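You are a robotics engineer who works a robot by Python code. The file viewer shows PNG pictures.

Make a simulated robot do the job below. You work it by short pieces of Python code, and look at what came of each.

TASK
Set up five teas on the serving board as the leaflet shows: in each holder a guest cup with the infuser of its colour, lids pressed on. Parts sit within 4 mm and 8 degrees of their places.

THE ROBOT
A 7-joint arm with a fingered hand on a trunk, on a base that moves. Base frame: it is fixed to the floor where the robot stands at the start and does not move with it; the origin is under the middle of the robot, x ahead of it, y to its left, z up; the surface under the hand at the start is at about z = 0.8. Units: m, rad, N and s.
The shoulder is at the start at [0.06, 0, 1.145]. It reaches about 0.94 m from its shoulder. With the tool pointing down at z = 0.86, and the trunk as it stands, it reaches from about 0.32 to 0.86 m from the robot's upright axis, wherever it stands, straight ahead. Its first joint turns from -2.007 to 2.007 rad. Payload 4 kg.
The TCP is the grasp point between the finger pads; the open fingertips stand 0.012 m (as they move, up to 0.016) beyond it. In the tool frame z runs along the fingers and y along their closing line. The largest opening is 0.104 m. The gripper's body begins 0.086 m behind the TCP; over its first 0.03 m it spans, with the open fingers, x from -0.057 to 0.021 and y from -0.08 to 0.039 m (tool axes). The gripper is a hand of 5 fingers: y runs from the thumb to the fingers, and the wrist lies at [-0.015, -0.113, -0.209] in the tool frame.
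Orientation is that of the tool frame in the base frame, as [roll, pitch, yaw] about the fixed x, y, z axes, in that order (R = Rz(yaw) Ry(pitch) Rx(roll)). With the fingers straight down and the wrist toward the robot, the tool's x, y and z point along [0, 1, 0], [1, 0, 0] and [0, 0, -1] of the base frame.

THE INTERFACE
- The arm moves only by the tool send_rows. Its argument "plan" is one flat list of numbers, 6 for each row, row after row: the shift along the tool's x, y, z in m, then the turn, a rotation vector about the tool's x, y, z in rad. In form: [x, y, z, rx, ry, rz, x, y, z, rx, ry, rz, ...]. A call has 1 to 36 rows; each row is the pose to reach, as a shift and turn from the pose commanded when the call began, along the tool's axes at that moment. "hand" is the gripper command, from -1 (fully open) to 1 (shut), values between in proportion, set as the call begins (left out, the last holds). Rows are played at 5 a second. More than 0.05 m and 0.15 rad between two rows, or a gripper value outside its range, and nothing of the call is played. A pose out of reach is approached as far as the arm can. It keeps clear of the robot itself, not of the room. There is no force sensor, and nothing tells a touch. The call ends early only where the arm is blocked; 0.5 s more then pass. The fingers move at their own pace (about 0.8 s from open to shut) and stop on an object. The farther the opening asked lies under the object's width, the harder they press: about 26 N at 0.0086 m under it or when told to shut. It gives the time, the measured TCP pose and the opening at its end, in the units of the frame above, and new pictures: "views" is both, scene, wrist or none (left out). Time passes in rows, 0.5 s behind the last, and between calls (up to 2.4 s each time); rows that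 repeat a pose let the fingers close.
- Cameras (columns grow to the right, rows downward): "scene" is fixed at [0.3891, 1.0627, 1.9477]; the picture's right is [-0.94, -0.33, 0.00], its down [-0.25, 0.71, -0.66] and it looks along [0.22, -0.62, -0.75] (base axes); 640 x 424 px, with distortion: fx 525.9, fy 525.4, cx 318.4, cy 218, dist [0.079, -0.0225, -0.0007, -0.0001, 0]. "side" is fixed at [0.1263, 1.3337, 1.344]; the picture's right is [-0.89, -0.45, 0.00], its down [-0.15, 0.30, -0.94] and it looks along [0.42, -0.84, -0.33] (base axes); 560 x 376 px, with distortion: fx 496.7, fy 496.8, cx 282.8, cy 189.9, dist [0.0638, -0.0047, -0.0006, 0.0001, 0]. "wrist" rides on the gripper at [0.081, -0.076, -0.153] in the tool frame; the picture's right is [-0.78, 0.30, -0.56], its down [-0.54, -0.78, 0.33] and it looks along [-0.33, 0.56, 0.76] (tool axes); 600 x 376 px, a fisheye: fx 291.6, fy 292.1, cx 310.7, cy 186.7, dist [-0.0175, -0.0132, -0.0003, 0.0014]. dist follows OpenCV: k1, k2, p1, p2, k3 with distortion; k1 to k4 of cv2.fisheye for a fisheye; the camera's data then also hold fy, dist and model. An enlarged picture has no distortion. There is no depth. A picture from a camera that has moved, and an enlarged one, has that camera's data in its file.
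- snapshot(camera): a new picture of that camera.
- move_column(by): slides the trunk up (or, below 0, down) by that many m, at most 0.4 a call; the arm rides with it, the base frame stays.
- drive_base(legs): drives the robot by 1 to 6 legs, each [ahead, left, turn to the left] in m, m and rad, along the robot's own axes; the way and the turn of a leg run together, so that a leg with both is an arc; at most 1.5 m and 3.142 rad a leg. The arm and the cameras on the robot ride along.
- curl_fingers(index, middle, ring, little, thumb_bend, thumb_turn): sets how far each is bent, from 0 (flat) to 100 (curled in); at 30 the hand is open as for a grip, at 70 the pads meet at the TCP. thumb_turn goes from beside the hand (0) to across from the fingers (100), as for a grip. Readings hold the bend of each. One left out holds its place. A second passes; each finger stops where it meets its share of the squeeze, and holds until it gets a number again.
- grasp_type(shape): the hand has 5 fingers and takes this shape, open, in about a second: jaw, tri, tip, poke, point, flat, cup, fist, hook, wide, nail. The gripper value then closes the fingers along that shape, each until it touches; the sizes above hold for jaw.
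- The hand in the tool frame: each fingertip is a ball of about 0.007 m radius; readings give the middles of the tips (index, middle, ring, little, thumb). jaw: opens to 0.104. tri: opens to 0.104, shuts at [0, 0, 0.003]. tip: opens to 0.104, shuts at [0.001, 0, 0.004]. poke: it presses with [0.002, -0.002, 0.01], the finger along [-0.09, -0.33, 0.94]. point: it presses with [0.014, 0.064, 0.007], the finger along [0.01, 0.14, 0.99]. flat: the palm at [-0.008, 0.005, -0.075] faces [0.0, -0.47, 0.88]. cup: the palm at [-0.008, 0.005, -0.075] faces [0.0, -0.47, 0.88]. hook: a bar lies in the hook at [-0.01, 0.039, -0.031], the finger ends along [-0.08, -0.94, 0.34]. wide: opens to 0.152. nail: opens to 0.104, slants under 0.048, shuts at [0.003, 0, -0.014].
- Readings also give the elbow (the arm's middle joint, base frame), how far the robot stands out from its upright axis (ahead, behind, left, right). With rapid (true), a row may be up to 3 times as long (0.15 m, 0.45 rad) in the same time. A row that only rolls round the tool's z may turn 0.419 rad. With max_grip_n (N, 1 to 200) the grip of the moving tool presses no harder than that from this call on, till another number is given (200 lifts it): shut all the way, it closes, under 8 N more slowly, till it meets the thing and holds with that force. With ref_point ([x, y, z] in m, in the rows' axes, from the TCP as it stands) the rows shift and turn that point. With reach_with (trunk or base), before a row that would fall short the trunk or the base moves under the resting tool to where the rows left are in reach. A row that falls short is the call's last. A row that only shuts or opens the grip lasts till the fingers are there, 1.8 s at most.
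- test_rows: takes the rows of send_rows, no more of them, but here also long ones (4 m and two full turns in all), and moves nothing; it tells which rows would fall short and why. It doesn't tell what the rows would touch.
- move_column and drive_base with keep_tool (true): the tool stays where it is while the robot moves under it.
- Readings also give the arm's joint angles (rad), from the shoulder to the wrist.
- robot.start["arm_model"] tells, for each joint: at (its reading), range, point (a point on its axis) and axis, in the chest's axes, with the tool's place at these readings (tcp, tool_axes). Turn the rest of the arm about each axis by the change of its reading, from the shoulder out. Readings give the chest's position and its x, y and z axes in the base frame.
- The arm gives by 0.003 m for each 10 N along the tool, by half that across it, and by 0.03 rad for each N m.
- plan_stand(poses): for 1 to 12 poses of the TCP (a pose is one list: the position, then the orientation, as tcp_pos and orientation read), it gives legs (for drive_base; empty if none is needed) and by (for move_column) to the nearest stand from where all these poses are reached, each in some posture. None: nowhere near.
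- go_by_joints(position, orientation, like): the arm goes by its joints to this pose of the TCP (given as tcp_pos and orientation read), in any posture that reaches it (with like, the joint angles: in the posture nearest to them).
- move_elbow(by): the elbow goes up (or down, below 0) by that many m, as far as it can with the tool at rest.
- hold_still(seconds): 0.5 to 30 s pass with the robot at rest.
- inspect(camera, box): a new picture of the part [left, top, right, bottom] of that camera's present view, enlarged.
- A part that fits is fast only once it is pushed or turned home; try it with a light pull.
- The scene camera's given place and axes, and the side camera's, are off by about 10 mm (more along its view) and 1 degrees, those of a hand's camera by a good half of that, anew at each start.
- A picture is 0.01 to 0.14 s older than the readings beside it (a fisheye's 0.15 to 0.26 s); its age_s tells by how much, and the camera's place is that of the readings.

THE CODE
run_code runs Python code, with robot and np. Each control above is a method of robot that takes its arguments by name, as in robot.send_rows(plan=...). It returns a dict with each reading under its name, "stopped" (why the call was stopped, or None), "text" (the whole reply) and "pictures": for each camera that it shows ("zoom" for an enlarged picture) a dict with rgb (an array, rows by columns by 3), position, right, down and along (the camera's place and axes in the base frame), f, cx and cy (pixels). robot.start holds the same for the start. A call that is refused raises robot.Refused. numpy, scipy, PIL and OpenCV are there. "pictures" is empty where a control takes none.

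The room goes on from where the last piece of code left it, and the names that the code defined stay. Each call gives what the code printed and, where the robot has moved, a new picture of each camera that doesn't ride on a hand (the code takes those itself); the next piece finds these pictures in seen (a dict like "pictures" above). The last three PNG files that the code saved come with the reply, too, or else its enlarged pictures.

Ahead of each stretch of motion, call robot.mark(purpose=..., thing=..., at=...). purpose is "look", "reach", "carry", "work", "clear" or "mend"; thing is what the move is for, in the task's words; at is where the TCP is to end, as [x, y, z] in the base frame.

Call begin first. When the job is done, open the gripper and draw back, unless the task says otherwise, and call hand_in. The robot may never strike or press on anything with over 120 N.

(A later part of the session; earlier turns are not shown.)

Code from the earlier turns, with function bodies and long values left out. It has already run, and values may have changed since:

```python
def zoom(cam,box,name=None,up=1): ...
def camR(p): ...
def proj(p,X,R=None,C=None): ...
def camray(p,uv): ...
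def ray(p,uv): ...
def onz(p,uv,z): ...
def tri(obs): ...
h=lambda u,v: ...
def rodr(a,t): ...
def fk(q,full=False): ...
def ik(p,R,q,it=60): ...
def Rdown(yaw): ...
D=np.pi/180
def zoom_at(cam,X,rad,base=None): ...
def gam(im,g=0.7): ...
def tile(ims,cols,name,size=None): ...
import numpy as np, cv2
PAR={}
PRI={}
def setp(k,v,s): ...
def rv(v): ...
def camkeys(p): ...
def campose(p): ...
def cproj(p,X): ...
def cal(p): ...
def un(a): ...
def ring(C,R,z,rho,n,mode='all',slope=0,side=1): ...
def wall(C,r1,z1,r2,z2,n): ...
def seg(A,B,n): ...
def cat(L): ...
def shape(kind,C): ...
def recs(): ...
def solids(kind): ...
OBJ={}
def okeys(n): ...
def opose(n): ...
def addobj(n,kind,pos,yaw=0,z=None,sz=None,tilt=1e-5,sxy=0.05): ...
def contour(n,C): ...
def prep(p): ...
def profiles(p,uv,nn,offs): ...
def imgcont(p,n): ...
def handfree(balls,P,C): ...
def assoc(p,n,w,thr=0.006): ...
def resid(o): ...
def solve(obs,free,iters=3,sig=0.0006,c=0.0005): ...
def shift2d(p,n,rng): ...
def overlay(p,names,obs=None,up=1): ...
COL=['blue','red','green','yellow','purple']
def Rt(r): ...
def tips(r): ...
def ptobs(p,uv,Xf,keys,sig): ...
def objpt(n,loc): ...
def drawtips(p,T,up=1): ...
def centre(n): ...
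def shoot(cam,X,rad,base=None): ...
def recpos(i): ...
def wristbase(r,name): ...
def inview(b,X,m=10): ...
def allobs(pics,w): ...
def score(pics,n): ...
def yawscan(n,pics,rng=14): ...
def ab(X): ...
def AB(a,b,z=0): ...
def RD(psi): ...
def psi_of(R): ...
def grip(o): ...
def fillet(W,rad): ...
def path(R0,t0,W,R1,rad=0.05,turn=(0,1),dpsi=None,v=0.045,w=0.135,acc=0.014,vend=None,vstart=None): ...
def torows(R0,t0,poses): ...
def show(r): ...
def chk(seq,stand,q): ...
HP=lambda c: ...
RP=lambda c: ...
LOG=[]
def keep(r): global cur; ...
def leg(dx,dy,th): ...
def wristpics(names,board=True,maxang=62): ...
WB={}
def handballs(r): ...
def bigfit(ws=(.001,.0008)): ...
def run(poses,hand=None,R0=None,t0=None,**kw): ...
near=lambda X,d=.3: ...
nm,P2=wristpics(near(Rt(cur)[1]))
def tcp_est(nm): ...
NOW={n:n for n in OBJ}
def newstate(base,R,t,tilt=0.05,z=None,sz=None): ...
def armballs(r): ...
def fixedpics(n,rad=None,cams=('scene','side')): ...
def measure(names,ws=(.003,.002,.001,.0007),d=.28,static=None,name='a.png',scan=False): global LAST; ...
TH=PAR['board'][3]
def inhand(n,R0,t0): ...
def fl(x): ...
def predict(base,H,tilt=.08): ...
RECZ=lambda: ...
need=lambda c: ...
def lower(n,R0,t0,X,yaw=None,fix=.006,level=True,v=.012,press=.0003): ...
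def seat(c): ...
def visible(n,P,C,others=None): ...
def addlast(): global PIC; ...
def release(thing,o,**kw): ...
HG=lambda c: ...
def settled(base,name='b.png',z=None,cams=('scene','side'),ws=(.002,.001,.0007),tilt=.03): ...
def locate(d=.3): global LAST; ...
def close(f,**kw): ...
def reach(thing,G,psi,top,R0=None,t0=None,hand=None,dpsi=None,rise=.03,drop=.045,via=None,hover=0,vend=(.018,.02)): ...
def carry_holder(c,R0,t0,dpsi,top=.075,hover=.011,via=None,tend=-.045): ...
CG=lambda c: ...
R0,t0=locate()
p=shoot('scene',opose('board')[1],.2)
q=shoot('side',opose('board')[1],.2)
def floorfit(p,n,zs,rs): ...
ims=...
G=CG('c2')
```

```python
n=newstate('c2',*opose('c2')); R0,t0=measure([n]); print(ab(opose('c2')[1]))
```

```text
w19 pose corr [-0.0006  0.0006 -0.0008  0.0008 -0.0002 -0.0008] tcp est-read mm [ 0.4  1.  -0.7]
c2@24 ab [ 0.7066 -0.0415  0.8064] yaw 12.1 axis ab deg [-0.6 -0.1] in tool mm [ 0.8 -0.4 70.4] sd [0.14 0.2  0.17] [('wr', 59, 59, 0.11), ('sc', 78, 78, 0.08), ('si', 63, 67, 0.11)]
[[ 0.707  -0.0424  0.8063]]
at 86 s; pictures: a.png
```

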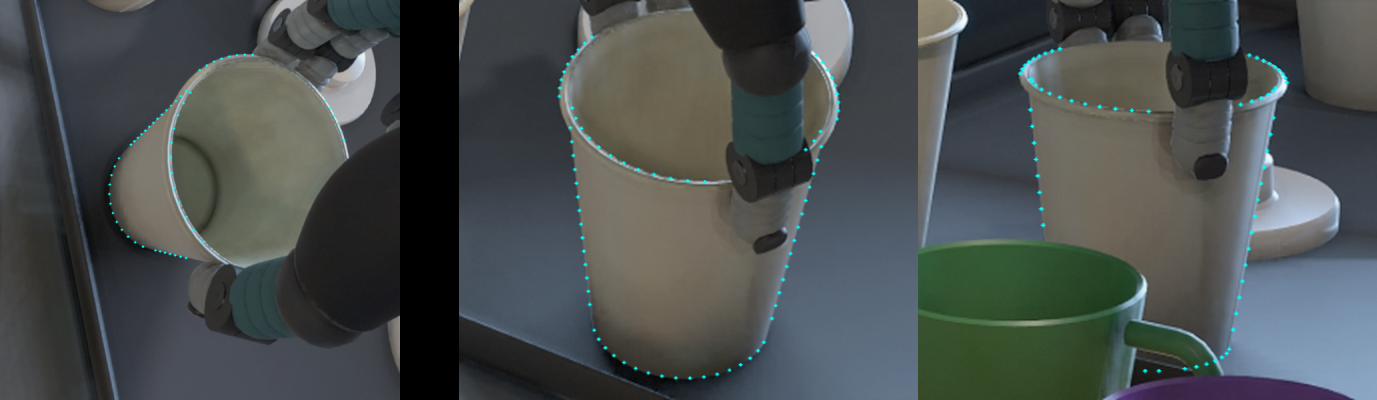

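```python
def cupseat(c):
    X=opose(NOW['h_'+c])[1].copy(); S=seat(c); X[:2]=X[:2]+.35*(S[:2]-X[:2]); X[2]=RECZ()+.0041; return X
def carry(base,thing,R0,t0,psi,X,hover,top,rise=.04,drop=.012,via=None,H=None,out=.07,inn=.06,vstart=None):
    """X: final place of the part's base; top: height of its base on the way"""
    H=H or inhand(NOW[base],R0,t0); R1=RD(psi); t1=X+[0,0,hover]-R1@H[1]
    robot.mark(purpose='carry',thing=thing,at=fl(t1-[0,0,hover])); zt=top+H[1][2]
    W=[[t0[0],t0[1],zt]]+(via or [])+[[t1[0],t1[1],zt],t1]
    ps=path(R0,t0,W,R1,rad=[(max(zt-t0[2]-rise,.004),out)]+[(.08,.08)]*len(via or [])+[(inn,max(zt-t1[2]-drop,.004))],turn=(rise,-drop-.003),vstart=vstart)
    tx=robot.test_rows(plan=torows(R0,t0,ps))['text'].split('\n')[0]; assert tx.startswith('every row'),tx
    run(ps,R0=R0,t0=t0); return H
H=carry('c2','guest cup',R0,t0,-10,cupseat('blue'),.05,.90,drop=.004)
```

```text
t 89.0 stopped None tcp ab [0.6598 0.3331 0.9415] psi -10.2 tilt [0.05 0.04] open 0.0573 bend [48.0, 49.0, 100.0, 100.0, 47.0, 100.0] q [-0.974, 0.866, -0.565, 1.548, -0.157, 0.365, 1.004]
  rows 14 err mm [ 1.  -1.   0.5] rot [ 0.04 -0.05 -0.2 ]
at 89 s; pictures: scene, side
```

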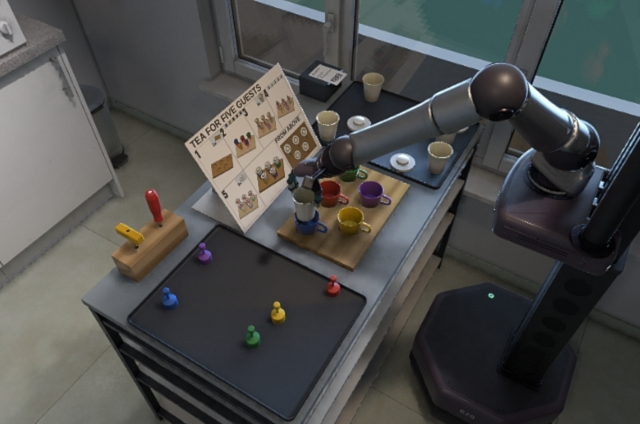

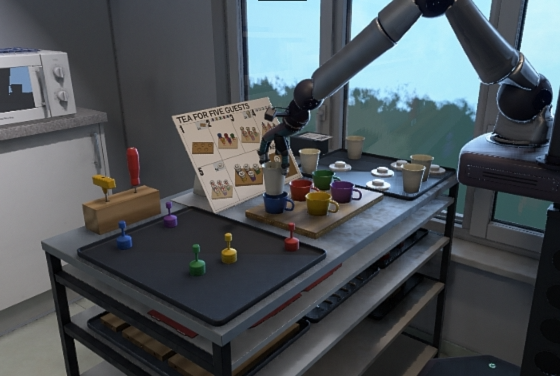

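```python
n=predict('c2',H); R0,t0=measure([n]); print('target',ab(cupseat('blue')),cur['fingertips'])
```

```text
w20 pose corr [ 0.0004  0.0001 -0.0011  0.0017 -0.0019 -0.0013] tcp est-read mm [0.2 0.6 0.8]
c2@25 ab [0.6612 0.3348 0.8741] yaw 41.8 axis ab deg [-1.6 -0.7] in tool mm [ 1.3  1.3 68.3] sd [0.31 0.32 0.27] [('wr', 49, 59, 0.44), ('sc', 42, 55, 0.26), ('si', 53, 69, 0.32)]
target [[0.6584 0.3347 0.8206]] [[0.0077, 0.0361, 0.0042], [-0.0092, 0.035, 0.0036], [-0.0251, -0.0042, -0.0631], [-0.0365, -0.007, -0.0688], [-0.0012, -0.0367, 0.0031]]
at 89 s; pictures: a.png
```

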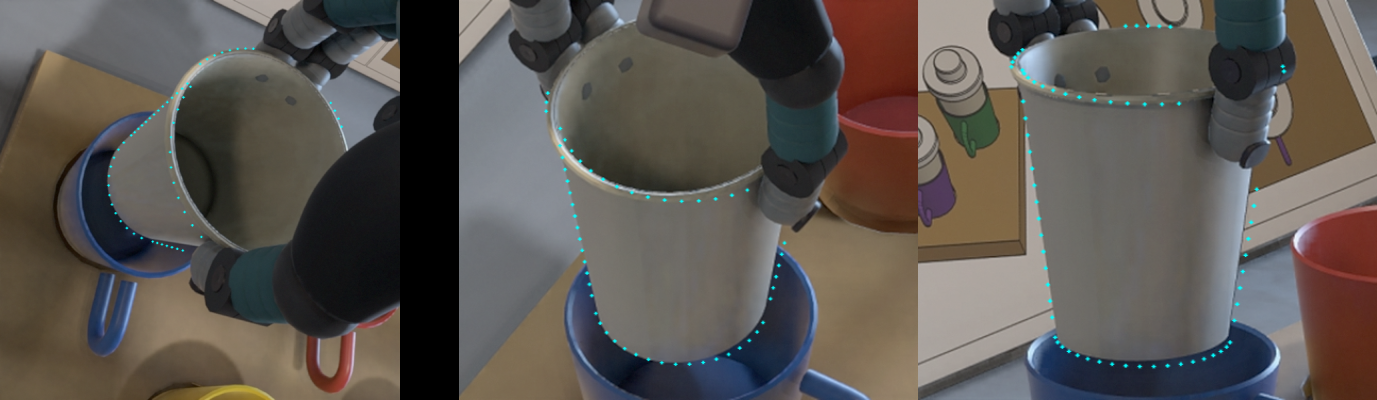

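```python
def edge_score(pics,n):
    S=0;N=0
    for p in pics:
        if '_vis' not in p or p['_vis'][0]!=n: p['_vis']=(n,imgcont(p,n)[3])
        R,C=campose(p); P,T,ok=contour(n,C); ok=ok&p['_vis'][1]
        if ok.sum()==0: continue
        uv=proj(p,P[ok],R,C); t=un(proj(p,P[ok]+1e-4*T[ok],R,C)-uv); pr=profiles(p,uv,np.c_[t[:,1],-t[:,0]],np.array([-1.2,1.2]))
        S+=np.minimum(np.linalg.norm(pr[:,1]-pr[:,0],axis=1)/2.4,.04).sum(); N+=ok.sum()
    return S/max(N,1)
def multistart(n,Po,pivot,angs=(0,4),dzs=(0,)):
    v0=PAR[n].copy(); R,t=opose(n); piv=t+R[:,2]*pivot; res=[]
    for a in angs:
        for ph in ([0] if a==0 else np.arange(0,360,60)):
          for dz in dzs:
            PAR[n][:]=v0; PAR[n][4:]+=a*D*np.array([np.cos(ph*D),np.sin(ph*D)]); PAR[n][:3]=piv-opose(n)[0][:,2]*pivot+[0,0,dz]
            for w in (.003,.002,.001,.0007):
                O=allobs(Po,w)
                if O: solve(O,[n],1,c=w/3)
            res.append((edge_score(Po,n),PAR[n].copy()))
    res.sort(key=lambda x:-x[0]); PAR[n][:]=res[0][1]; print('scores',[round(float(x[0]),4) for x in res])
def report(n,Po,R0,t0,name='a.png',hh=400):
    R,tt=opose(n); oo=allobs(Po,.0007)
    print(n,'ab',ab(tt)[0],'axis ab deg',(ab(R[:,2])[0,:2]/D).round(1),'in tool mm',(R0.T@(tt-t0)*1e3).round(1),[(o['p']['cam'][:2],len(o['idx']),o['tot'],round(float(np.median(np.abs(resid(o))))*1e3,2)) for o in oo])
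    ims=[]
    for p in Po:
        im=overlay(p,p['objs']); H_,W=im.shape[:2]; m=min(W,int(H_*1.15)); ims.append(cv2.resize(im[:,(W-m)//2:(W+m)//2],(int(hh*m/H_),hh),interpolation=cv2.INTER_AREA))
    if name: tile(ims,3,name)
PRI[n][1][4:]=.2
multistart(n,LAST['Po'],.07,(0,4),(0,.003)); report(n,LAST['Po'],R0,t0,hh=550)
```

```text
scores [0.0261, 0.0255, 0.0255, 0.0255, 0.0247, 0.0247, 0.0243, 0.0241, 0.0234, 0.0232, 0.0232, 0.0225, 0.0192, 0.0181]
c2@25 ab [0.6622 0.3353 0.8754] axis ab deg [-2.6 -0.6] in tool mm [ 2.   2.2 67. ] [('wr', 47, 59, 0.26), ('sc', 48, 56, 0.29), ('si', 60, 70, 0.39)]
at 89 s; pictures: a.png
```

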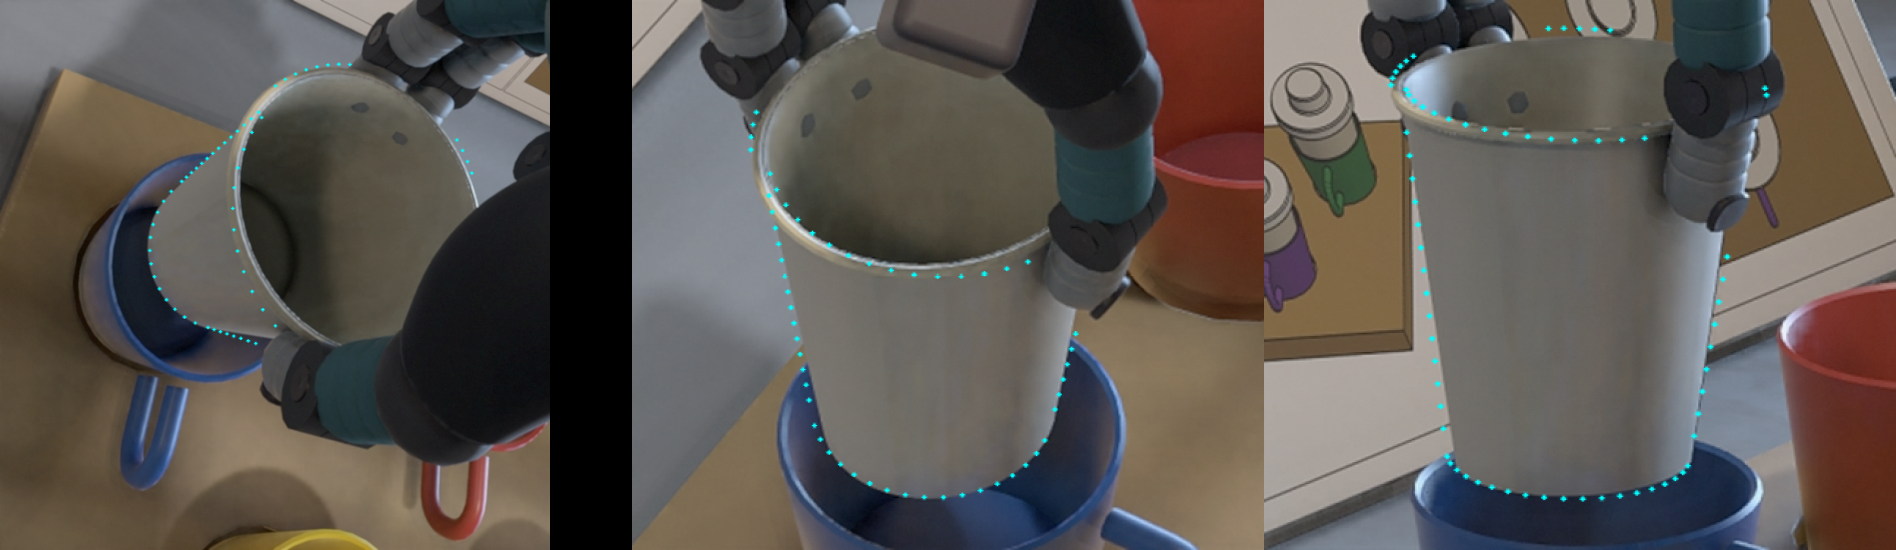

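```python
_contour0=contour; _okeys0=okeys
def okeys(n): return _okeys0(n)+([n+'_d'] if n+'_d' in PAR else [])
def contour(n,C):
    if n+'_d' not in PAR: return _contour0(n,C)
    R,t=opose(n); d=PAR[n+'_d']; P,T,ok=shape(OBJ[n]['kind'],R.T@(C-t))
    u=P[:,2]/.078; s=1+d[0]+d[1]*(1-u); Q=P.copy()
    Q[:,0]=P[:,0]*s+u*(d[2]*P[:,0]+d[3]*P[:,1]); Q[:,1]=P[:,1]*s+u*(d[3]*P[:,0]-d[2]*P[:,1]); Q[:,2]=P[:,2]*(1+d[4])
    return Q@R.T+t,T@R.T,ok
setp(n+'_d',np.zeros(5),.05); Po=LAST['Po']
for w in (.003,.003,.002,.0015,.001,.0007): O=allobs(Po,w); s=solve(O,[n,n+'_d'],2,c=w/3)
print(PAR[n+'_d'],s[n+'_d'],edge_score(Po,n)); report(n,Po,R0,t0,hh=550)
print([ (l['time_s'],l['opening']) for l in LOG[-4:]]); print(cur['text'])
```

```text
[-0.049   0.0203  0.0121  0.0394 -0.0028] [0.0105 0.0162 0.0106 0.0101 0.004 ] 0.035967936281298026
c2@25 ab [0.6611 0.3363 0.8753] axis ab deg [-0.4 -1.2] in tool mm [ 2.7  0.9 67. ] [('wr', 52, 52, 0.13), ('sc', 40, 40, 0.17), ('si', 54, 54, 0.21)]
[(81.6, 0.0944), (83.8, 0.0944), (85.6, 0.0671), (89.0, 0.0573)]
time_s: 89.0
tcp_pos: [0.7149, 0.1877, 0.9415]
orientation: [3.141, -0.001, 1.182]
opening: 0.0573
shape: tri
bend: [48.0, 49.0, 100.0, 100.0, 47.0, 100.0]
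fingertips: [[0.0077, 0.0361, 0.0042], [-0.0092, 0.035, 0.0036], [-0.0251, -0.0042, -0.0631], [-0.0365, -0.007, -0.0688], [-0.0012, -0.0367, 0.0031]]
joint angles: [-0.974, 0.866, -0.565, 1.548, -0.157, 0.365, 1.004]
elbow: [0.3298, 0.2109, 1.3763]
joints allow a turn about the tool's z of: [1.92, -2.967]
trunk travel left (down, up): [-0.726, 0.264]
robot x, y, heading: [0.0829, 0.0347, -0.204]
stands out: [0.658, 0.276, 0.339, 0.276]
chest position: [0.0824, 0.0395, 1.1452]
chest axes: [[0.9796, -0.2009, -0.0014], [0.2009, 0.9796, -0.0019], [0.0018, 0.0015, 1.0]]
at 89 s; pictures: a.png
```

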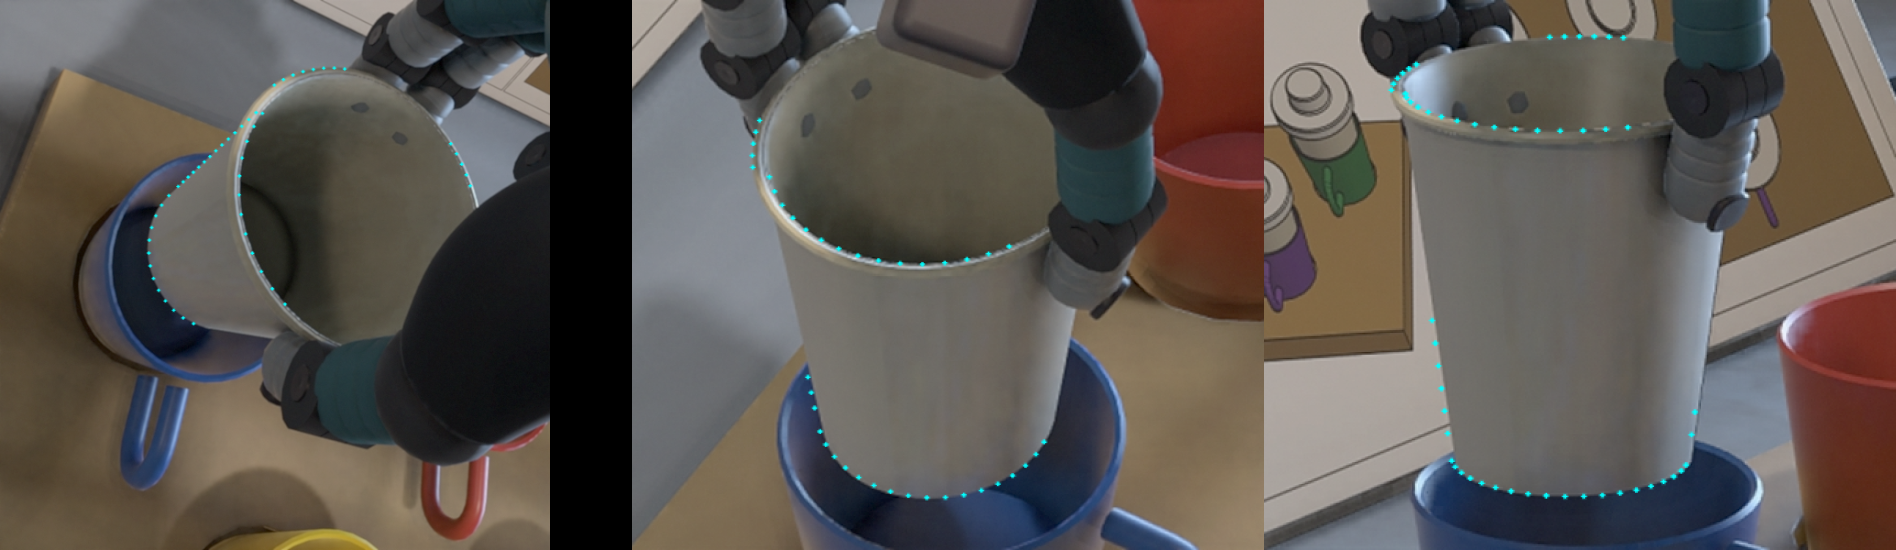

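```python
def lower(n,R0,t0,X,yaw=None,fix=.006,level=True,v=.012,press=.0003,acc=.006,vend=None,**kw):
    R,t=opose(n); dR=np.eye(3)
    if level: dR=rv(np.cross(R[:,2],[0,0,1]))
    if yaw is not None: dR=rv([0,0,(yaw-PAR[n][3]+np.pi)%(2*np.pi)-np.pi])@dR
    t1=np.array(X)-[0,0,press]+dR@(t0-t); R1=dR@R0
    ps=path(R0,t0,[[t1[0],t1[1],t0[2]-fix],t1],R1,rad=fix*.6,turn=(0,fix+.003),v=v,acc=acc,w=.04,vend=vend)
    return run(ps,R0=R0,t0=t0,**kw)
H=inhand(n,R0,t0); lower(n,R0,t0,cupseat('blue'),fix=.015,v=.016,vend=(.006,.006),press=0,max_grip_n=2); print(cur['fingertips'])
```

```text
t 90.9 stopped None tcp ab [0.6565 0.333  0.8866] psi -10.4 tilt [-0.37 -0.96] open 0.0564 bend [48.0, 49.0, 98.0, 99.0, 49.0, 100.0] q [-0.979, 0.988, -0.562, 1.538, -0.185, 0.293, 1.091]
  rows 7 err mm [-1.3 -0.3 -1. ] rot [ 0.09 -0.43 -0.25]
[[0.0091, 0.0349, 0.0038], [-0.0092, 0.035, 0.0036], [-0.0248, -0.0055, -0.0596], [-0.0373, -0.0071, -0.0663], [-0.0012, -0.0367, 0.0031]]
at 91 s; pictures: scene, side
```

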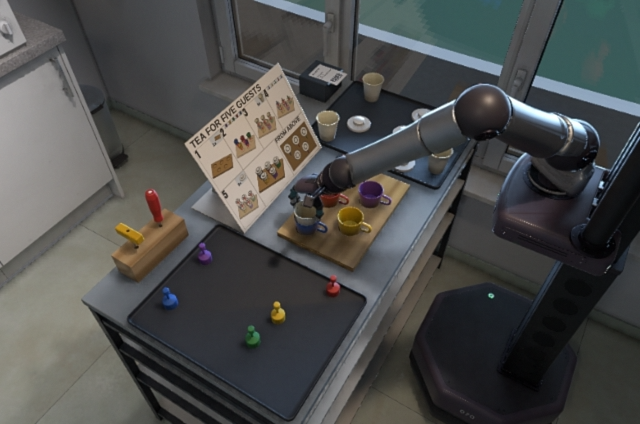

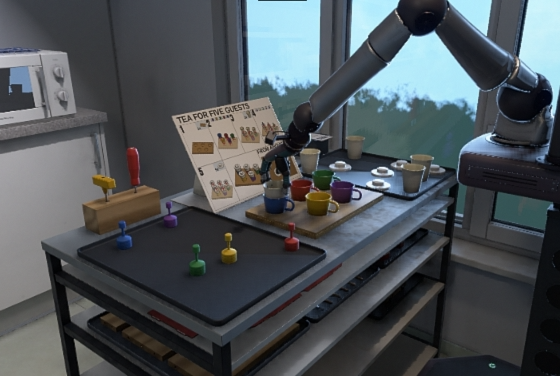

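```python
def measure_cup(base,H,d0=-.02,name='a.png'):
    n=predict(base,H,tilt=.1); setp(n+'_d',np.zeros(5),[.03,.01,.03,.03,.0001]); PAR[n+'_d'][0]=d0
    a=2*(TH+psi_of(Rt(cur)[0])*D+np.pi/2-PAR[n][3]); PAR[n+'_d'][2:4]=-d0*np.array([np.cos(a),np.sin(a)]); PRI[n+'_d']=(PAR[n+'_d'].copy(),np.array([.02,.01,.02,.02,.0001]))
    t=Rt(cur)[1]; st=sorted([m for m in near(t,.28) if m!=n],key=lambda m:np.linalg.norm(opose(m)[1]-t))[:7]
    nm,Ps=wristpics(st); PRI[nm]=(np.zeros(6),np.array([.0012]*3+[.0025]*3)); wb=WB[nm][0]
    for w in (.003,.0015,.001):
        O=allobs(Ps,w)
        if O: solve(O,[nm],2,c=w/3)
    p=shoot('wrist',centre(n)+[0,0,.01],.066,wb); p['objs']=[n]; Po=[p]+fixedpics(n)
    for w in (.004,.003,.002,.001,.0007): O=allobs(Po,w); s=solve(O+allobs(Ps,.001),[nm,n,n+'_d'],2,c=w/3)
    R0,t0=tcp_est(nm); print(nm,'est-read',((t0-t)*1e3).round(1),'deform',PAR[n+'_d'],'sd',(s[n][:3]*1e3).round(2)); report(n,Po,R0,t0,name)
    global LAST; LAST=dict(nm=nm,Ps=Ps,Po=Po); return n,R0,t0
n,R0,t0=measure_cup('c2',H); print('target',ab(cupseat('blue')))
```

```text
w21 est-read [ 0.4 -0.  -0.1] deform [-0.0388  0.0009  0.0113  0.0371  0.    ] sd [1.02 0.61 0.31]
c2@26 ab [0.6557 0.3342 0.8207] axis ab deg [0.7 0.3] in tool mm [ 2.3 -1.4 65.8] [('wr', 32, 33, 0.14), ('sc', 18, 18, 0.12), ('si', 28, 28, 0.09)]
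target [[0.6584 0.3347 0.8206]]
at 91 s; pictures: a.png
```

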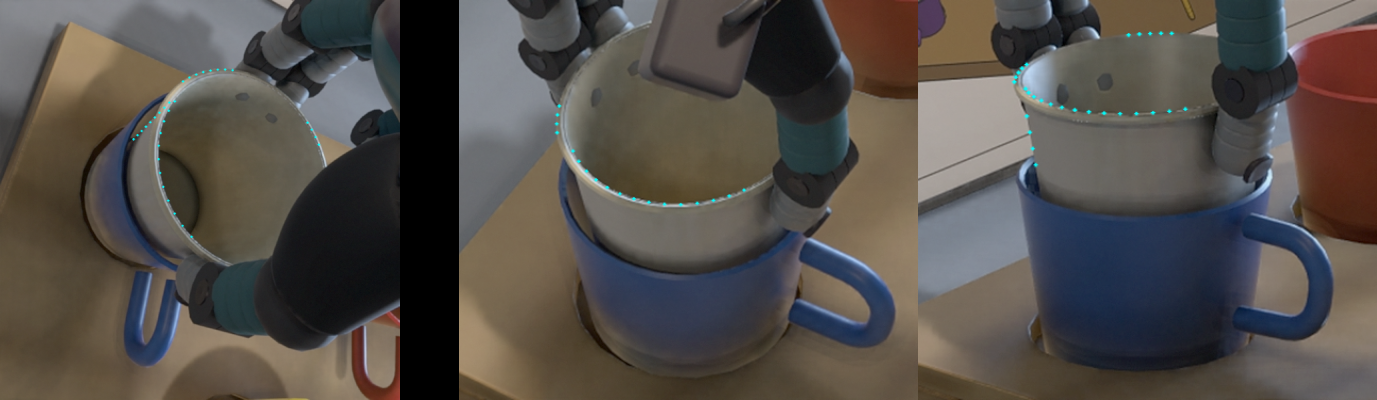

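```python
release('guest cup',.094)
```

```text
t 92.2 stopped None tcp ab [0.6565 0.3328 0.8863] psi -10.4 tilt [-0.37 -0.96] open 0.0929 bend [34.0, 34.0, 95.0, 96.0, 34.0, 98.0] q [-0.979, 0.988, -0.562, 1.538, -0.185, 0.293, 1.091]
at 92 s; pictures: scene, side
```

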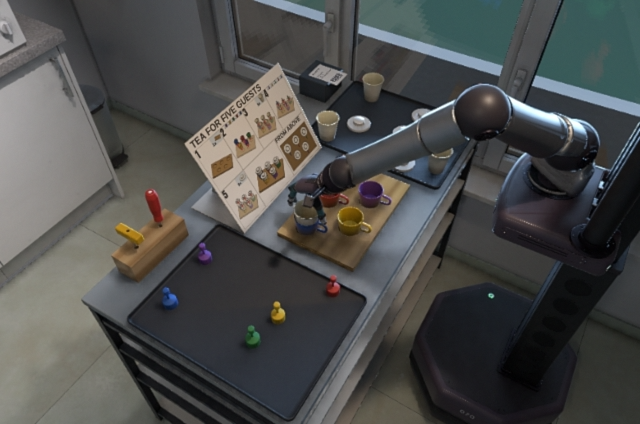

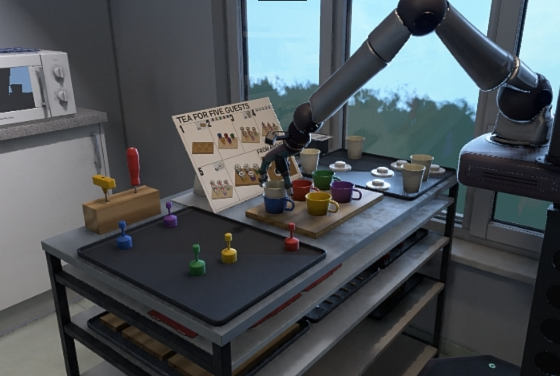

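```python
H=inhand(n,R0,t0); n,R0,t0=measure_cup('c2',H,d0=-.015); print('target',ab(cupseat('blue')))
```

```text
w22 est-read [ 0.5 -0.3 -0.2] deform [-0.0073  0.0007  0.0074 -0.0006  0.    ] sd [0.53 0.51 0.23]
c2@27 ab [0.6571 0.3338 0.8203] axis ab deg [-0.2  0.1] in tool mm [ 2.6 -0.2 65.8] [('wr', 49, 49, 0.06), ('sc', 30, 31, 0.08), ('si', 43, 43, 0.1)]
target [[0.6584 0.3347 0.8206]]
at 92 s; pictures: a.png
```

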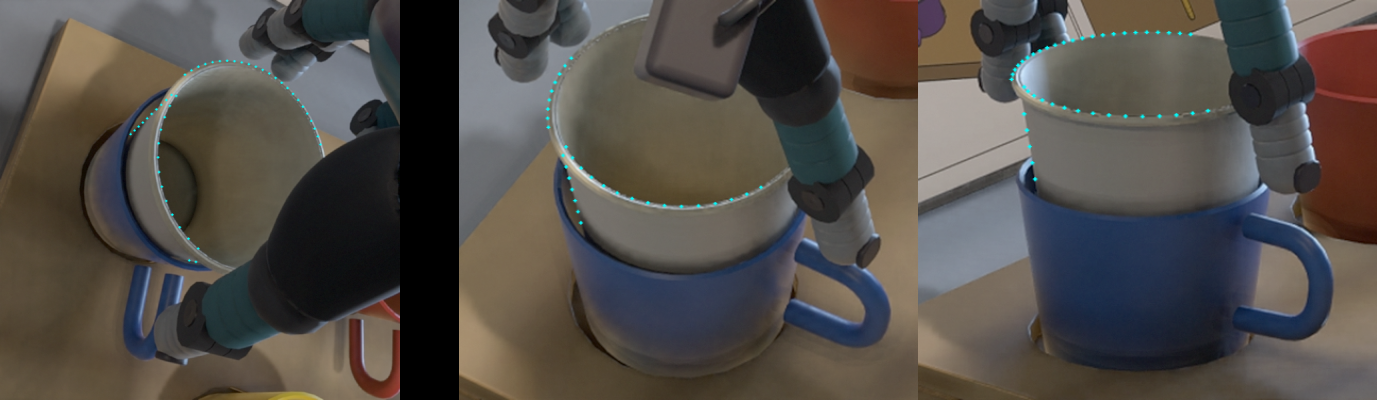

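```python
def closeto(o,f):
    r=keep(robot.send_rows(plan=[0]*6,hand=grip(o),max_grip_n=f)); print('  tips',[r['fingertips'][i] for i in (0,1,4)]); return r
G=CG('c1'); reach('guest cup',G,-28,.945,R0,t0,rise=.03,drop=.03,via=[AB(.745,.03,.945)])
assert np.linalg.norm(Rt(cur)[1]-G)<.006
closeto(.061,2)
```

```text
t 95.7 stopped None tcp ab [ 0.8165 -0.0433  0.8761] psi -27.7 tilt [-0.01 -0.07] open 0.093 bend [34.0, 34.0, 95.0, 96.0, 34.0, 98.0] q [-0.042, 1.101, -0.276, 1.18, -0.129, 0.29, 0.595]
  rows 15 err mm [ 2.5 -0.8 -0.3] rot [-0.07  0.01  0.33]
t 97.1 stopped None tcp ab [ 0.8165 -0.0434  0.876 ] psi -27.7 tilt [-0.01 -0.07] open 0.0636 bend [45.0, 45.0, 97.0, 98.0, 46.0, 100.0] q [-0.042, 1.101, -0.276, 1.18, -0.129, 0.288, 0.595]
  tips [[0.0087, 0.0408, 0.0033], [-0.0085, 0.0399, 0.0041], [-0.0004, -0.0388, 0.0028]]
at 97 s; pictures: scene, side
```

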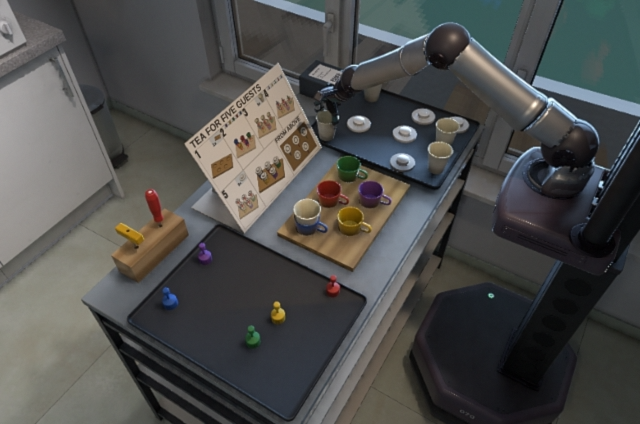

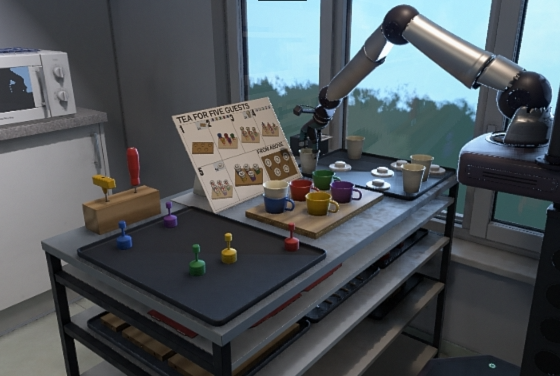

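```python
def settled_cup(base,name='b.png',deform=True):
    n=newstate(base,*opose(NOW[base]),tilt=.01); Po=fixedpics(n); fr=[n]
    if deform: setp(n+'_d',np.zeros(5),[.03,.001,.03,.03,.0001]); fr.append(n+'_d')
    for w in (.002,.001,.0007): O=allobs(Po,w); s=solve(O,fr,2,c=w/3)
    if deform: print('deform',PAR[n+'_d'],s[n+'_d'])
    report(n,Po,*Rt(cur),name)
settled_cup('c2'); print(ab(cupseat('blue')))
H=inhand('c1',*Rt(cur)); n,R0,t0=measure_cup('c1',H,d0=-.01); print(ab(opose('c1')[1]))
```

```text
deform [-0.0015  0.     -0.0007  0.0025  0.    ] [0.0036 0.001  0.0043 0.0045 0.0001]
c2@28 ab [0.657  0.3337 0.8203] axis ab deg [ 0.1 -0. ] in tool mm [ 260.  -316.4   55.3] [('sc', 71, 71, 0.03), ('si', 68, 68, 0.05)]
[[0.6584 0.3347 0.8206]]
w23 est-read [-0.6  0.5 -1. ] deform [-0.0003 -0.0021 -0.0094  0.003  -0.    ] sd [0.18 0.37 0.25]
c1@29 ab [ 0.8165 -0.0435  0.8069] axis ab deg [-0.  -0.6] in tool mm [-0.1  0.8 68.1] [('wr', 58, 58, 0.07), ('sc', 67, 67, 0.08), ('si', 63, 73, 0.08)]
[[ 0.8139 -0.043   0.8063]]
at 97 s; pictures: b.png, a.png
```

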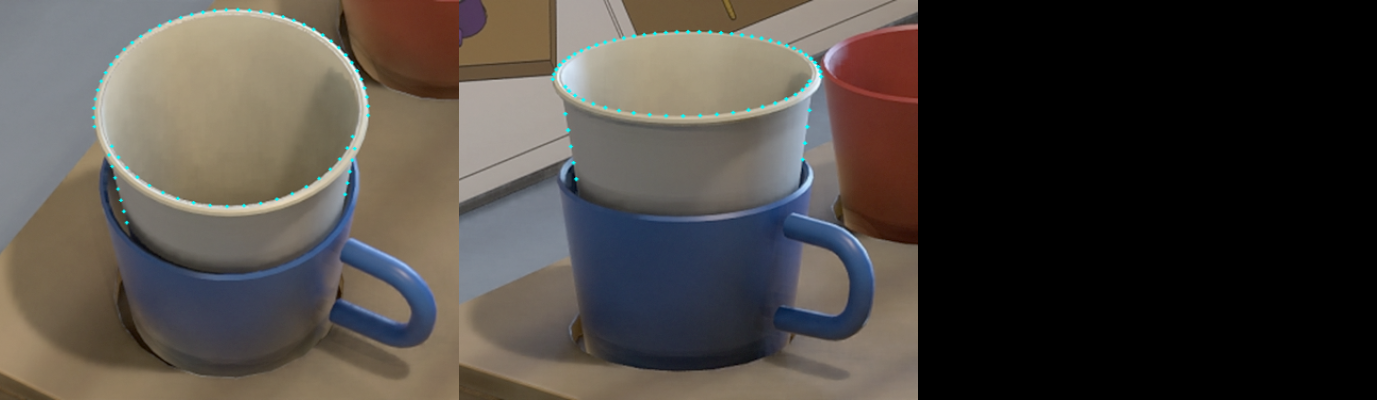

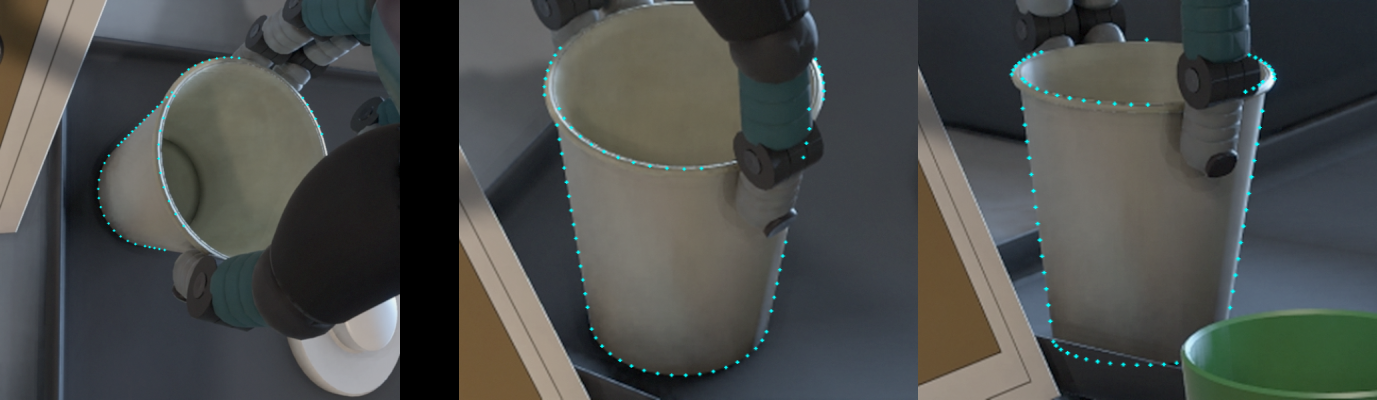

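```python
print(n,cur['time_s'],cur['opening'],ab(t0))
zt=.90+inhand(n,R0,t0)[1][2]
H=carry('c1','guest cup',R0,t0,-15,cupseat('red'),.05,.90,drop=.004,rise=.03,via=[AB(.72,.01,zt)])
```

```text
c1@29 97.1 0.0636 [[ 0.8158 -0.0431  0.875 ]]
t 100.3 stopped None tcp ab [0.6569 0.2162 0.9391] psi -15.1 tilt [-0.07 -0.22] open 0.0613 bend [46.0, 46.0, 97.0, 98.0, 47.0, 100.0] q [-0.822, 0.77, -0.567, 1.754, -0.227, 0.213, 0.974]
  rows 13 err mm [-0.5  1.2  0.4] rot [-0.22  0.07 -0.13]
at 100 s; pictures: scene, side
```

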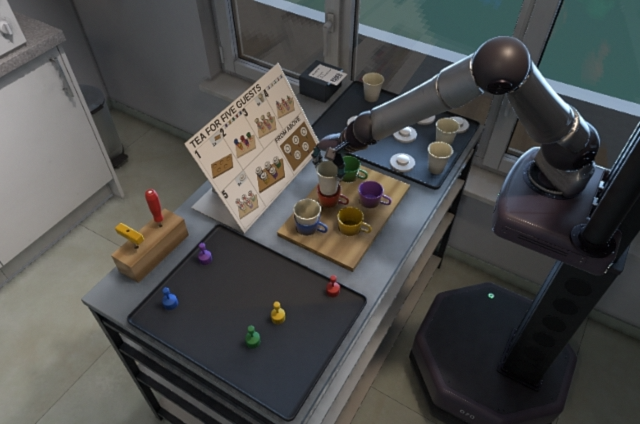

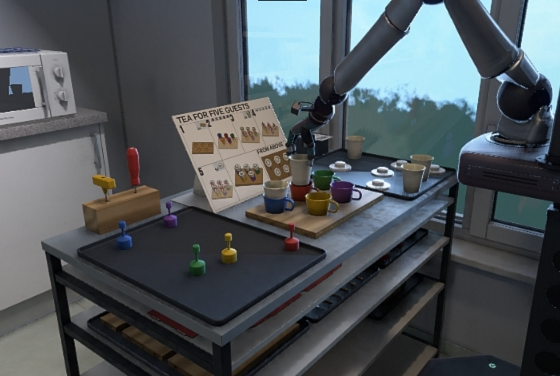

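```python
n,R0,t0=measure_cup('c1',H,d0=-.005); print('target',ab(cupseat('red')))
```

```text
w24 est-read [0.5 1.1 0. ] deform [-0.0261  0.0041 -0.0008  0.028  -0.    ] sd [0.17 0.28 0.18]
c1@30 ab [0.658  0.2181 0.8711] axis ab deg [-0.1 -1.6] in tool mm [ 1.1  0.6 68. ] [('wr', 56, 56, 0.13), ('sc', 56, 56, 0.08), ('si', 68, 68, 0.13)]
target [[0.6584 0.2149 0.8206]]
at 100 s; pictures: a.png
```

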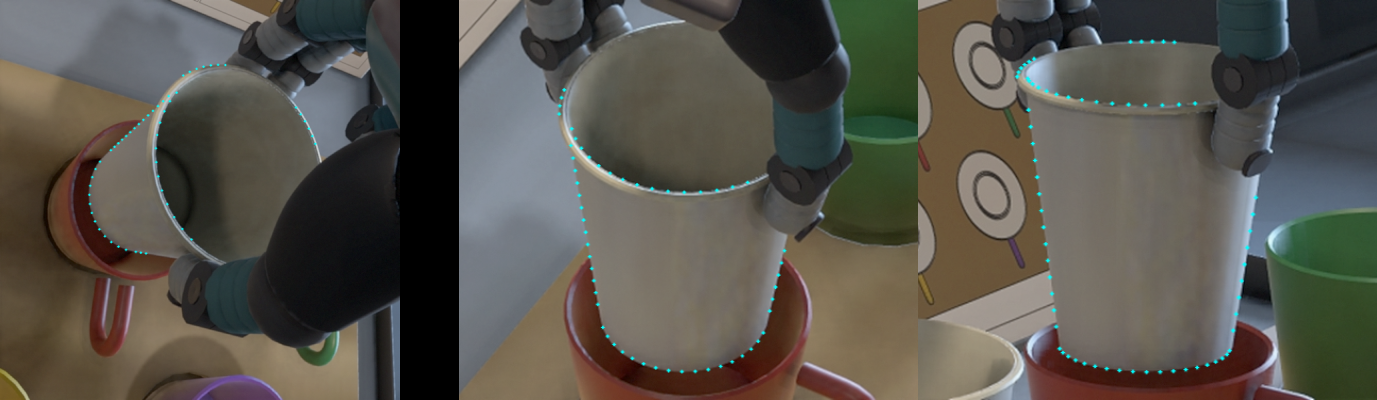

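```python
H=inhand(n,R0,t0); lower(n,R0,t0,cupseat('red'),fix=.015,v=.016,vend=(.006,.006),press=0)
n,R0,t0=measure_cup('c1',H,d0=-.026); print('target',ab(cupseat('red')))
```

```text
t 102.3 stopped None tcp ab [0.6587 0.2143 0.8896] psi -15.1 tilt [-0.42 -1.52] open 0.0613 bend [46.0, 46.0, 97.0, 98.0, 47.0, 99.0] q [-0.841, 0.909, -0.59, 1.735, -0.202, 0.133, 1.018]
  rows 7 err mm [ 0.8 -1.9  1. ] rot [0.19 0.04 0.09]
w25 est-read [-0.4  0.9 -0.7] deform [-0.0072  0.0037  0.0049  0.0516  0.    ] sd [0.62 0.52 0.27]
c1@31 ab [0.6588 0.2123 0.8207] axis ab deg [-0.4  0.8] in tool mm [-0.6  1.  68.2] [('wr', 35, 37, 0.16), ('sc', 24, 25, 0.14), ('si', 33, 36, 0.09)]
target [[0.6584 0.2149 0.8206]]
at 102 s; pictures: scene, side, a.png
```

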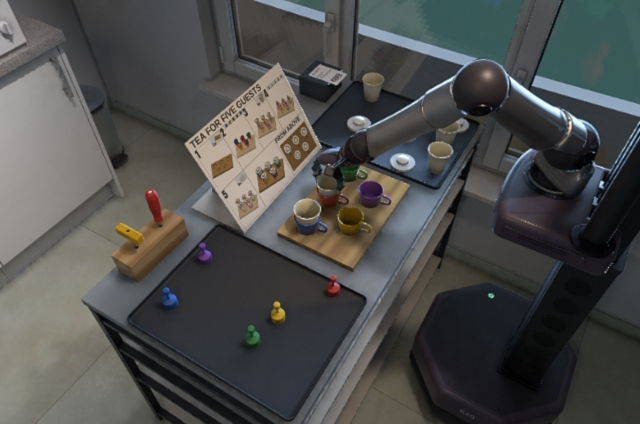

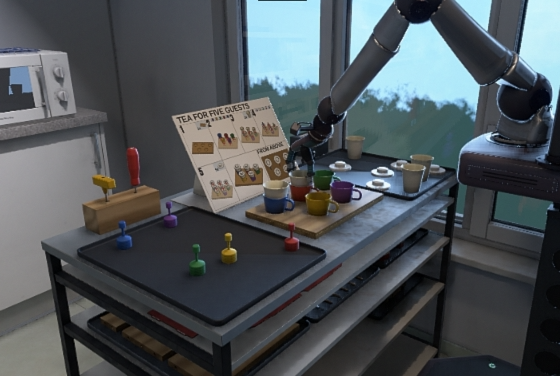

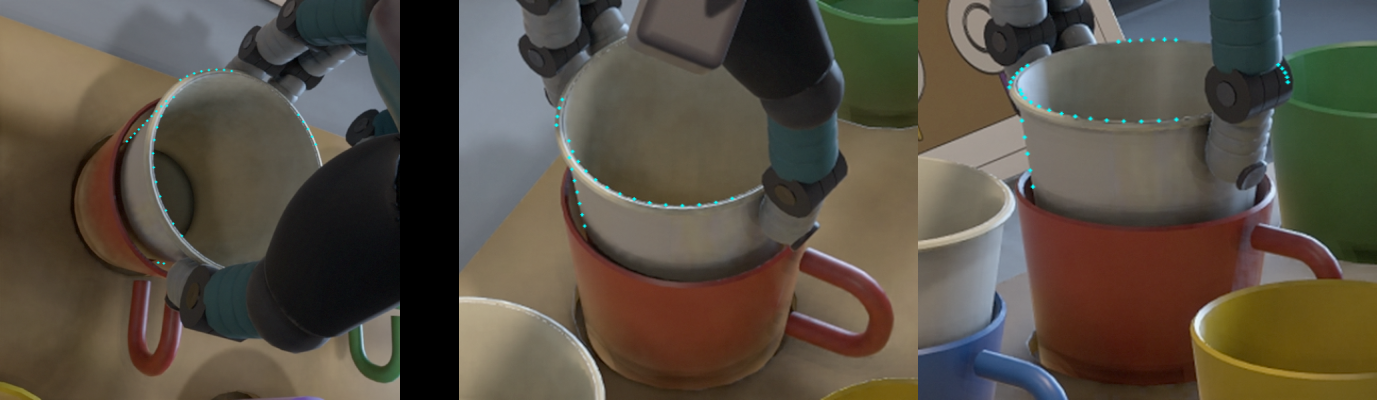

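```python
release('guest cup',.094)
G=CG('c5')+[0,0,.001]; reach('guest cup',G,-10,.945,R0,t0,rise=.03,drop=.03)
assert np.linalg.norm(Rt(cur)[1]-G)<.006
closeto(.0625,2)
```

```text
t 103.5 stopped None tcp ab [0.6588 0.2142 0.8897] psi -15.1 tilt [-0.42 -1.52] open 0.0931 bend [34.0, 34.0, 95.0, 97.0, 34.0, 98.0] q [-0.841, 0.909, -0.59, 1.735, -0.202, 0.133, 1.018]
t 106.8 stopped None tcp ab [ 0.4476 -0.0836  0.8778] psi -10.3 tilt [-0.29 -0.01] open 0.0932 bend [34.0, 34.0, 95.0, 96.0, 34.0, 98.0] q [0.023, 0.712, -0.592, 2.414, -0.744, -0.744, 0.59]
  rows 14 err mm [-0.2  0.6  0.4] rot [-0.01  0.29 -0.31]
t 108.2 stopped None tcp ab [ 0.448  -0.0833  0.8777] psi -10.3 tilt [-0.29 -0.01] open 0.0647 bend [45.0, 46.0, 97.0, 98.0, 45.0, 99.0] q [0.021, 0.712, -0.592, 2.414, -0.742, -0.744, 0.59]
  tips [[0.0092, 0.0389, 0.0044], [-0.0086, 0.0385, 0.0029], [0.0009, -0.0404, 0.0033]]
at 108 s; pictures: scene, side
```

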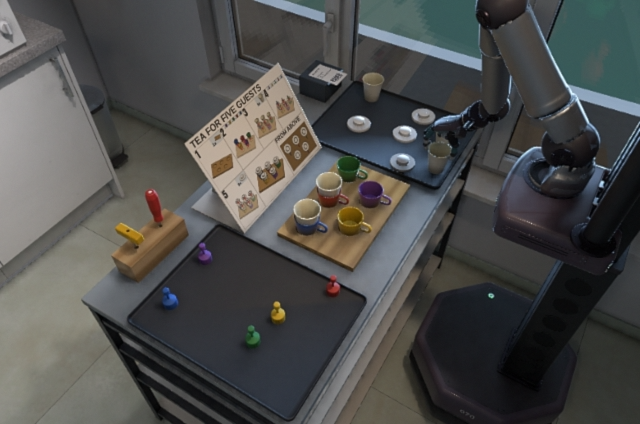

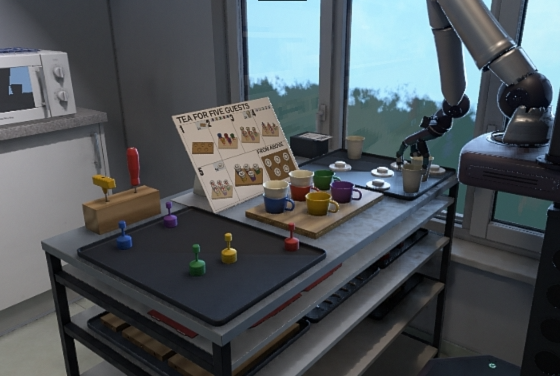

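```python
settled_cup('c1',None); print(ab(cupseat('red')))
H=inhand('c5',*Rt(cur)); n,R0,t0=measure_cup('c5',H,d0=-.005); print(ab(opose('c5')[1]))
```

```text
deform [-0.0016  0.     -0.0025  0.0006  0.    ] [0.0037 0.001  0.0047 0.0044 0.0001]
c1@32 ab [0.6594 0.2137 0.8203] axis ab deg [ 0.  -0.1] in tool mm [330.2 155.   56. ] [('sc', 72, 73, 0.03), ('si', 69, 70, 0.03)]
[[0.6584 0.2149 0.8206]]
w26 est-read [ 1.   1.2 -1. ] deform [-0.0015 -0.0043 -0.011   0.0036 -0.    ] sd [0.18 0.28 0.17]
c5@33 ab [ 0.4484 -0.0836  0.8064] axis ab deg [ 0.3 -0.4] in tool mm [-1.7  0.1 70.3] [('wr', 57, 57, 0.2), ('sc', 71, 71, 0.07), ('si', 73, 75, 0.13)]
[[ 0.4479 -0.0842  0.8063]]
at 108 s; pictures: a.png
```

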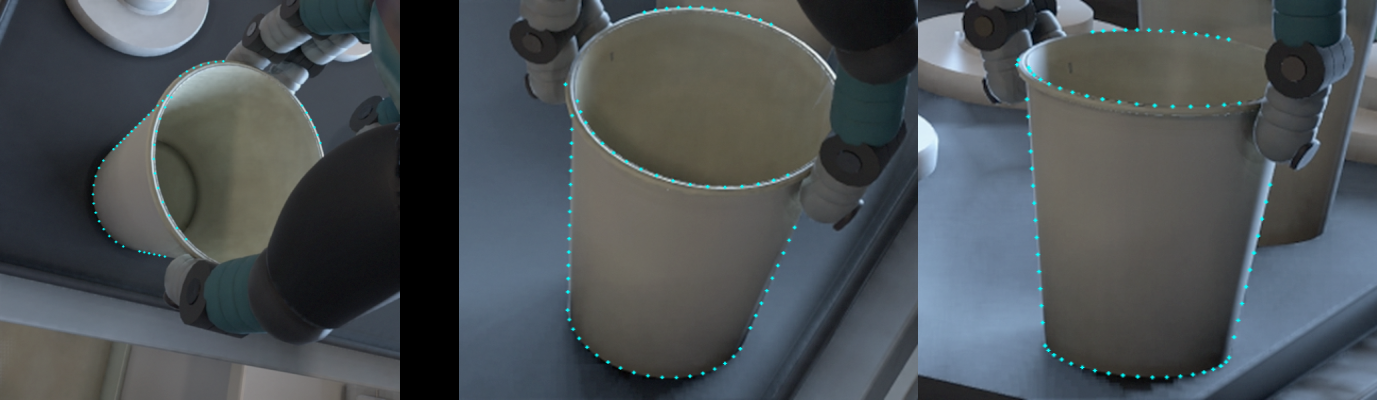

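```python
H=carry('c5','guest cup',R0,t0,0,cupseat('yellow'),.05,.90,drop=.004)
```

```text
t 111.5 stopped None tcp ab [0.556  0.2735 0.9435] psi 0.1 tilt [0.36 0.16] open 0.0627 bend [46.0, 46.0, 96.0, 97.0, 46.0, 99.0] q [-1.124, 0.646, -0.668, 2.033, -0.08, 0.033, 0.756]
  rows 14 err mm [-0.6 -2.4  2.6] rot [ 0.16 -0.36  0.11]
at 112 s; pictures: scene, side
```

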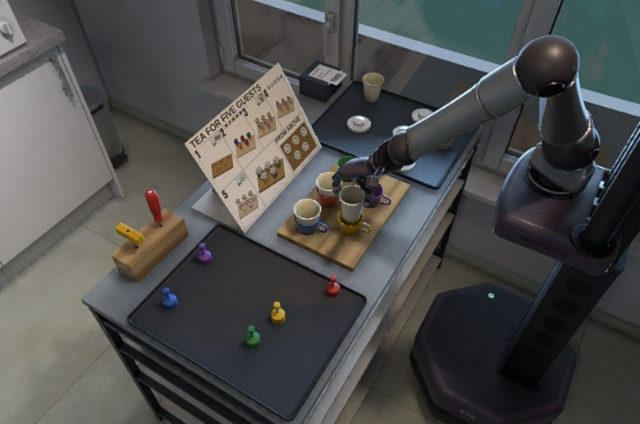

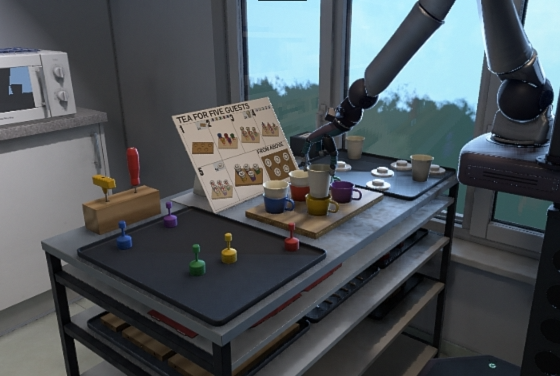

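```python
n,R0,t0=measure_cup('c5',H,d0=-.015); print('target',ab(cupseat('yellow')))
```

```text
w27 est-read [-1.1  0.7  0.2] deform [-0.0176 -0.0017 -0.0142  0.018   0.    ] sd [0.17 0.24 0.14]
c5@34 ab [0.5548 0.2727 0.8729] axis ab deg [ 0.3 -1.1] in tool mm [-1.3 -0.4 70.8] [('wr', 56, 56, 0.14), ('sc', 65, 65, 0.1), ('si', 74, 75, 0.07)]
target [[0.5562 0.2743 0.8206]]
at 112 s; pictures: a.png
```

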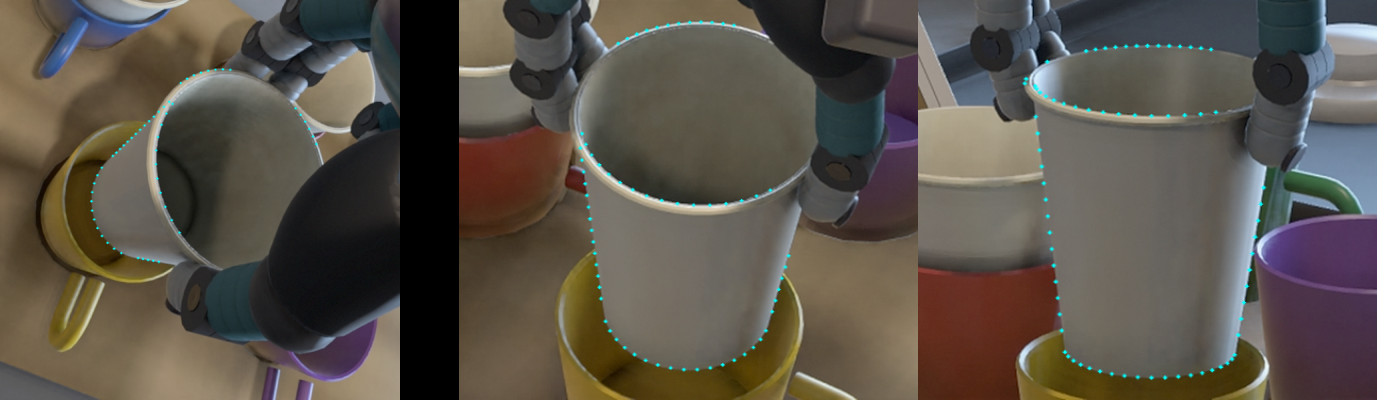

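```python
H=inhand(n,R0,t0); lower(n,R0,t0,cupseat('yellow'),fix=.015,v=.016,vend=(.006,.006),press=0)
n,R0,t0=measure_cup('c5',H,d0=-.018); print('target',ab(cupseat('yellow')))
```

```text
t 113.5 stopped None tcp ab [0.5551 0.2765 0.8896] psi 0.2 tilt [ 0.11 -1.02] open 0.0622 bend [46.0, 47.0, 97.0, 98.0, 47.0, 99.0] q [-1.11, 0.812, -0.632, 2.009, -0.033, -0.07, 0.792]
  rows 7 err mm [-0.8 -0.3 -1.7] rot [0.17 0.27 0.02]
w28 est-read [ 0.1  0.  -0.3] deform [-0.0151 -0.0011 -0.0124  0.018  -0.    ] sd [0.73 0.45 0.21]
c5@35 ab [0.5552 0.2742 0.8202] axis ab deg [ 0.1 -0.2] in tool mm [-1.1 -0.4 69.1] [('wr', 33, 33, 0.14), ('sc', 31, 31, 0.09), ('si', 35, 35, 0.03)]
target [[0.5562 0.2743 0.8206]]
at 114 s; pictures: scene, side, a.png
```

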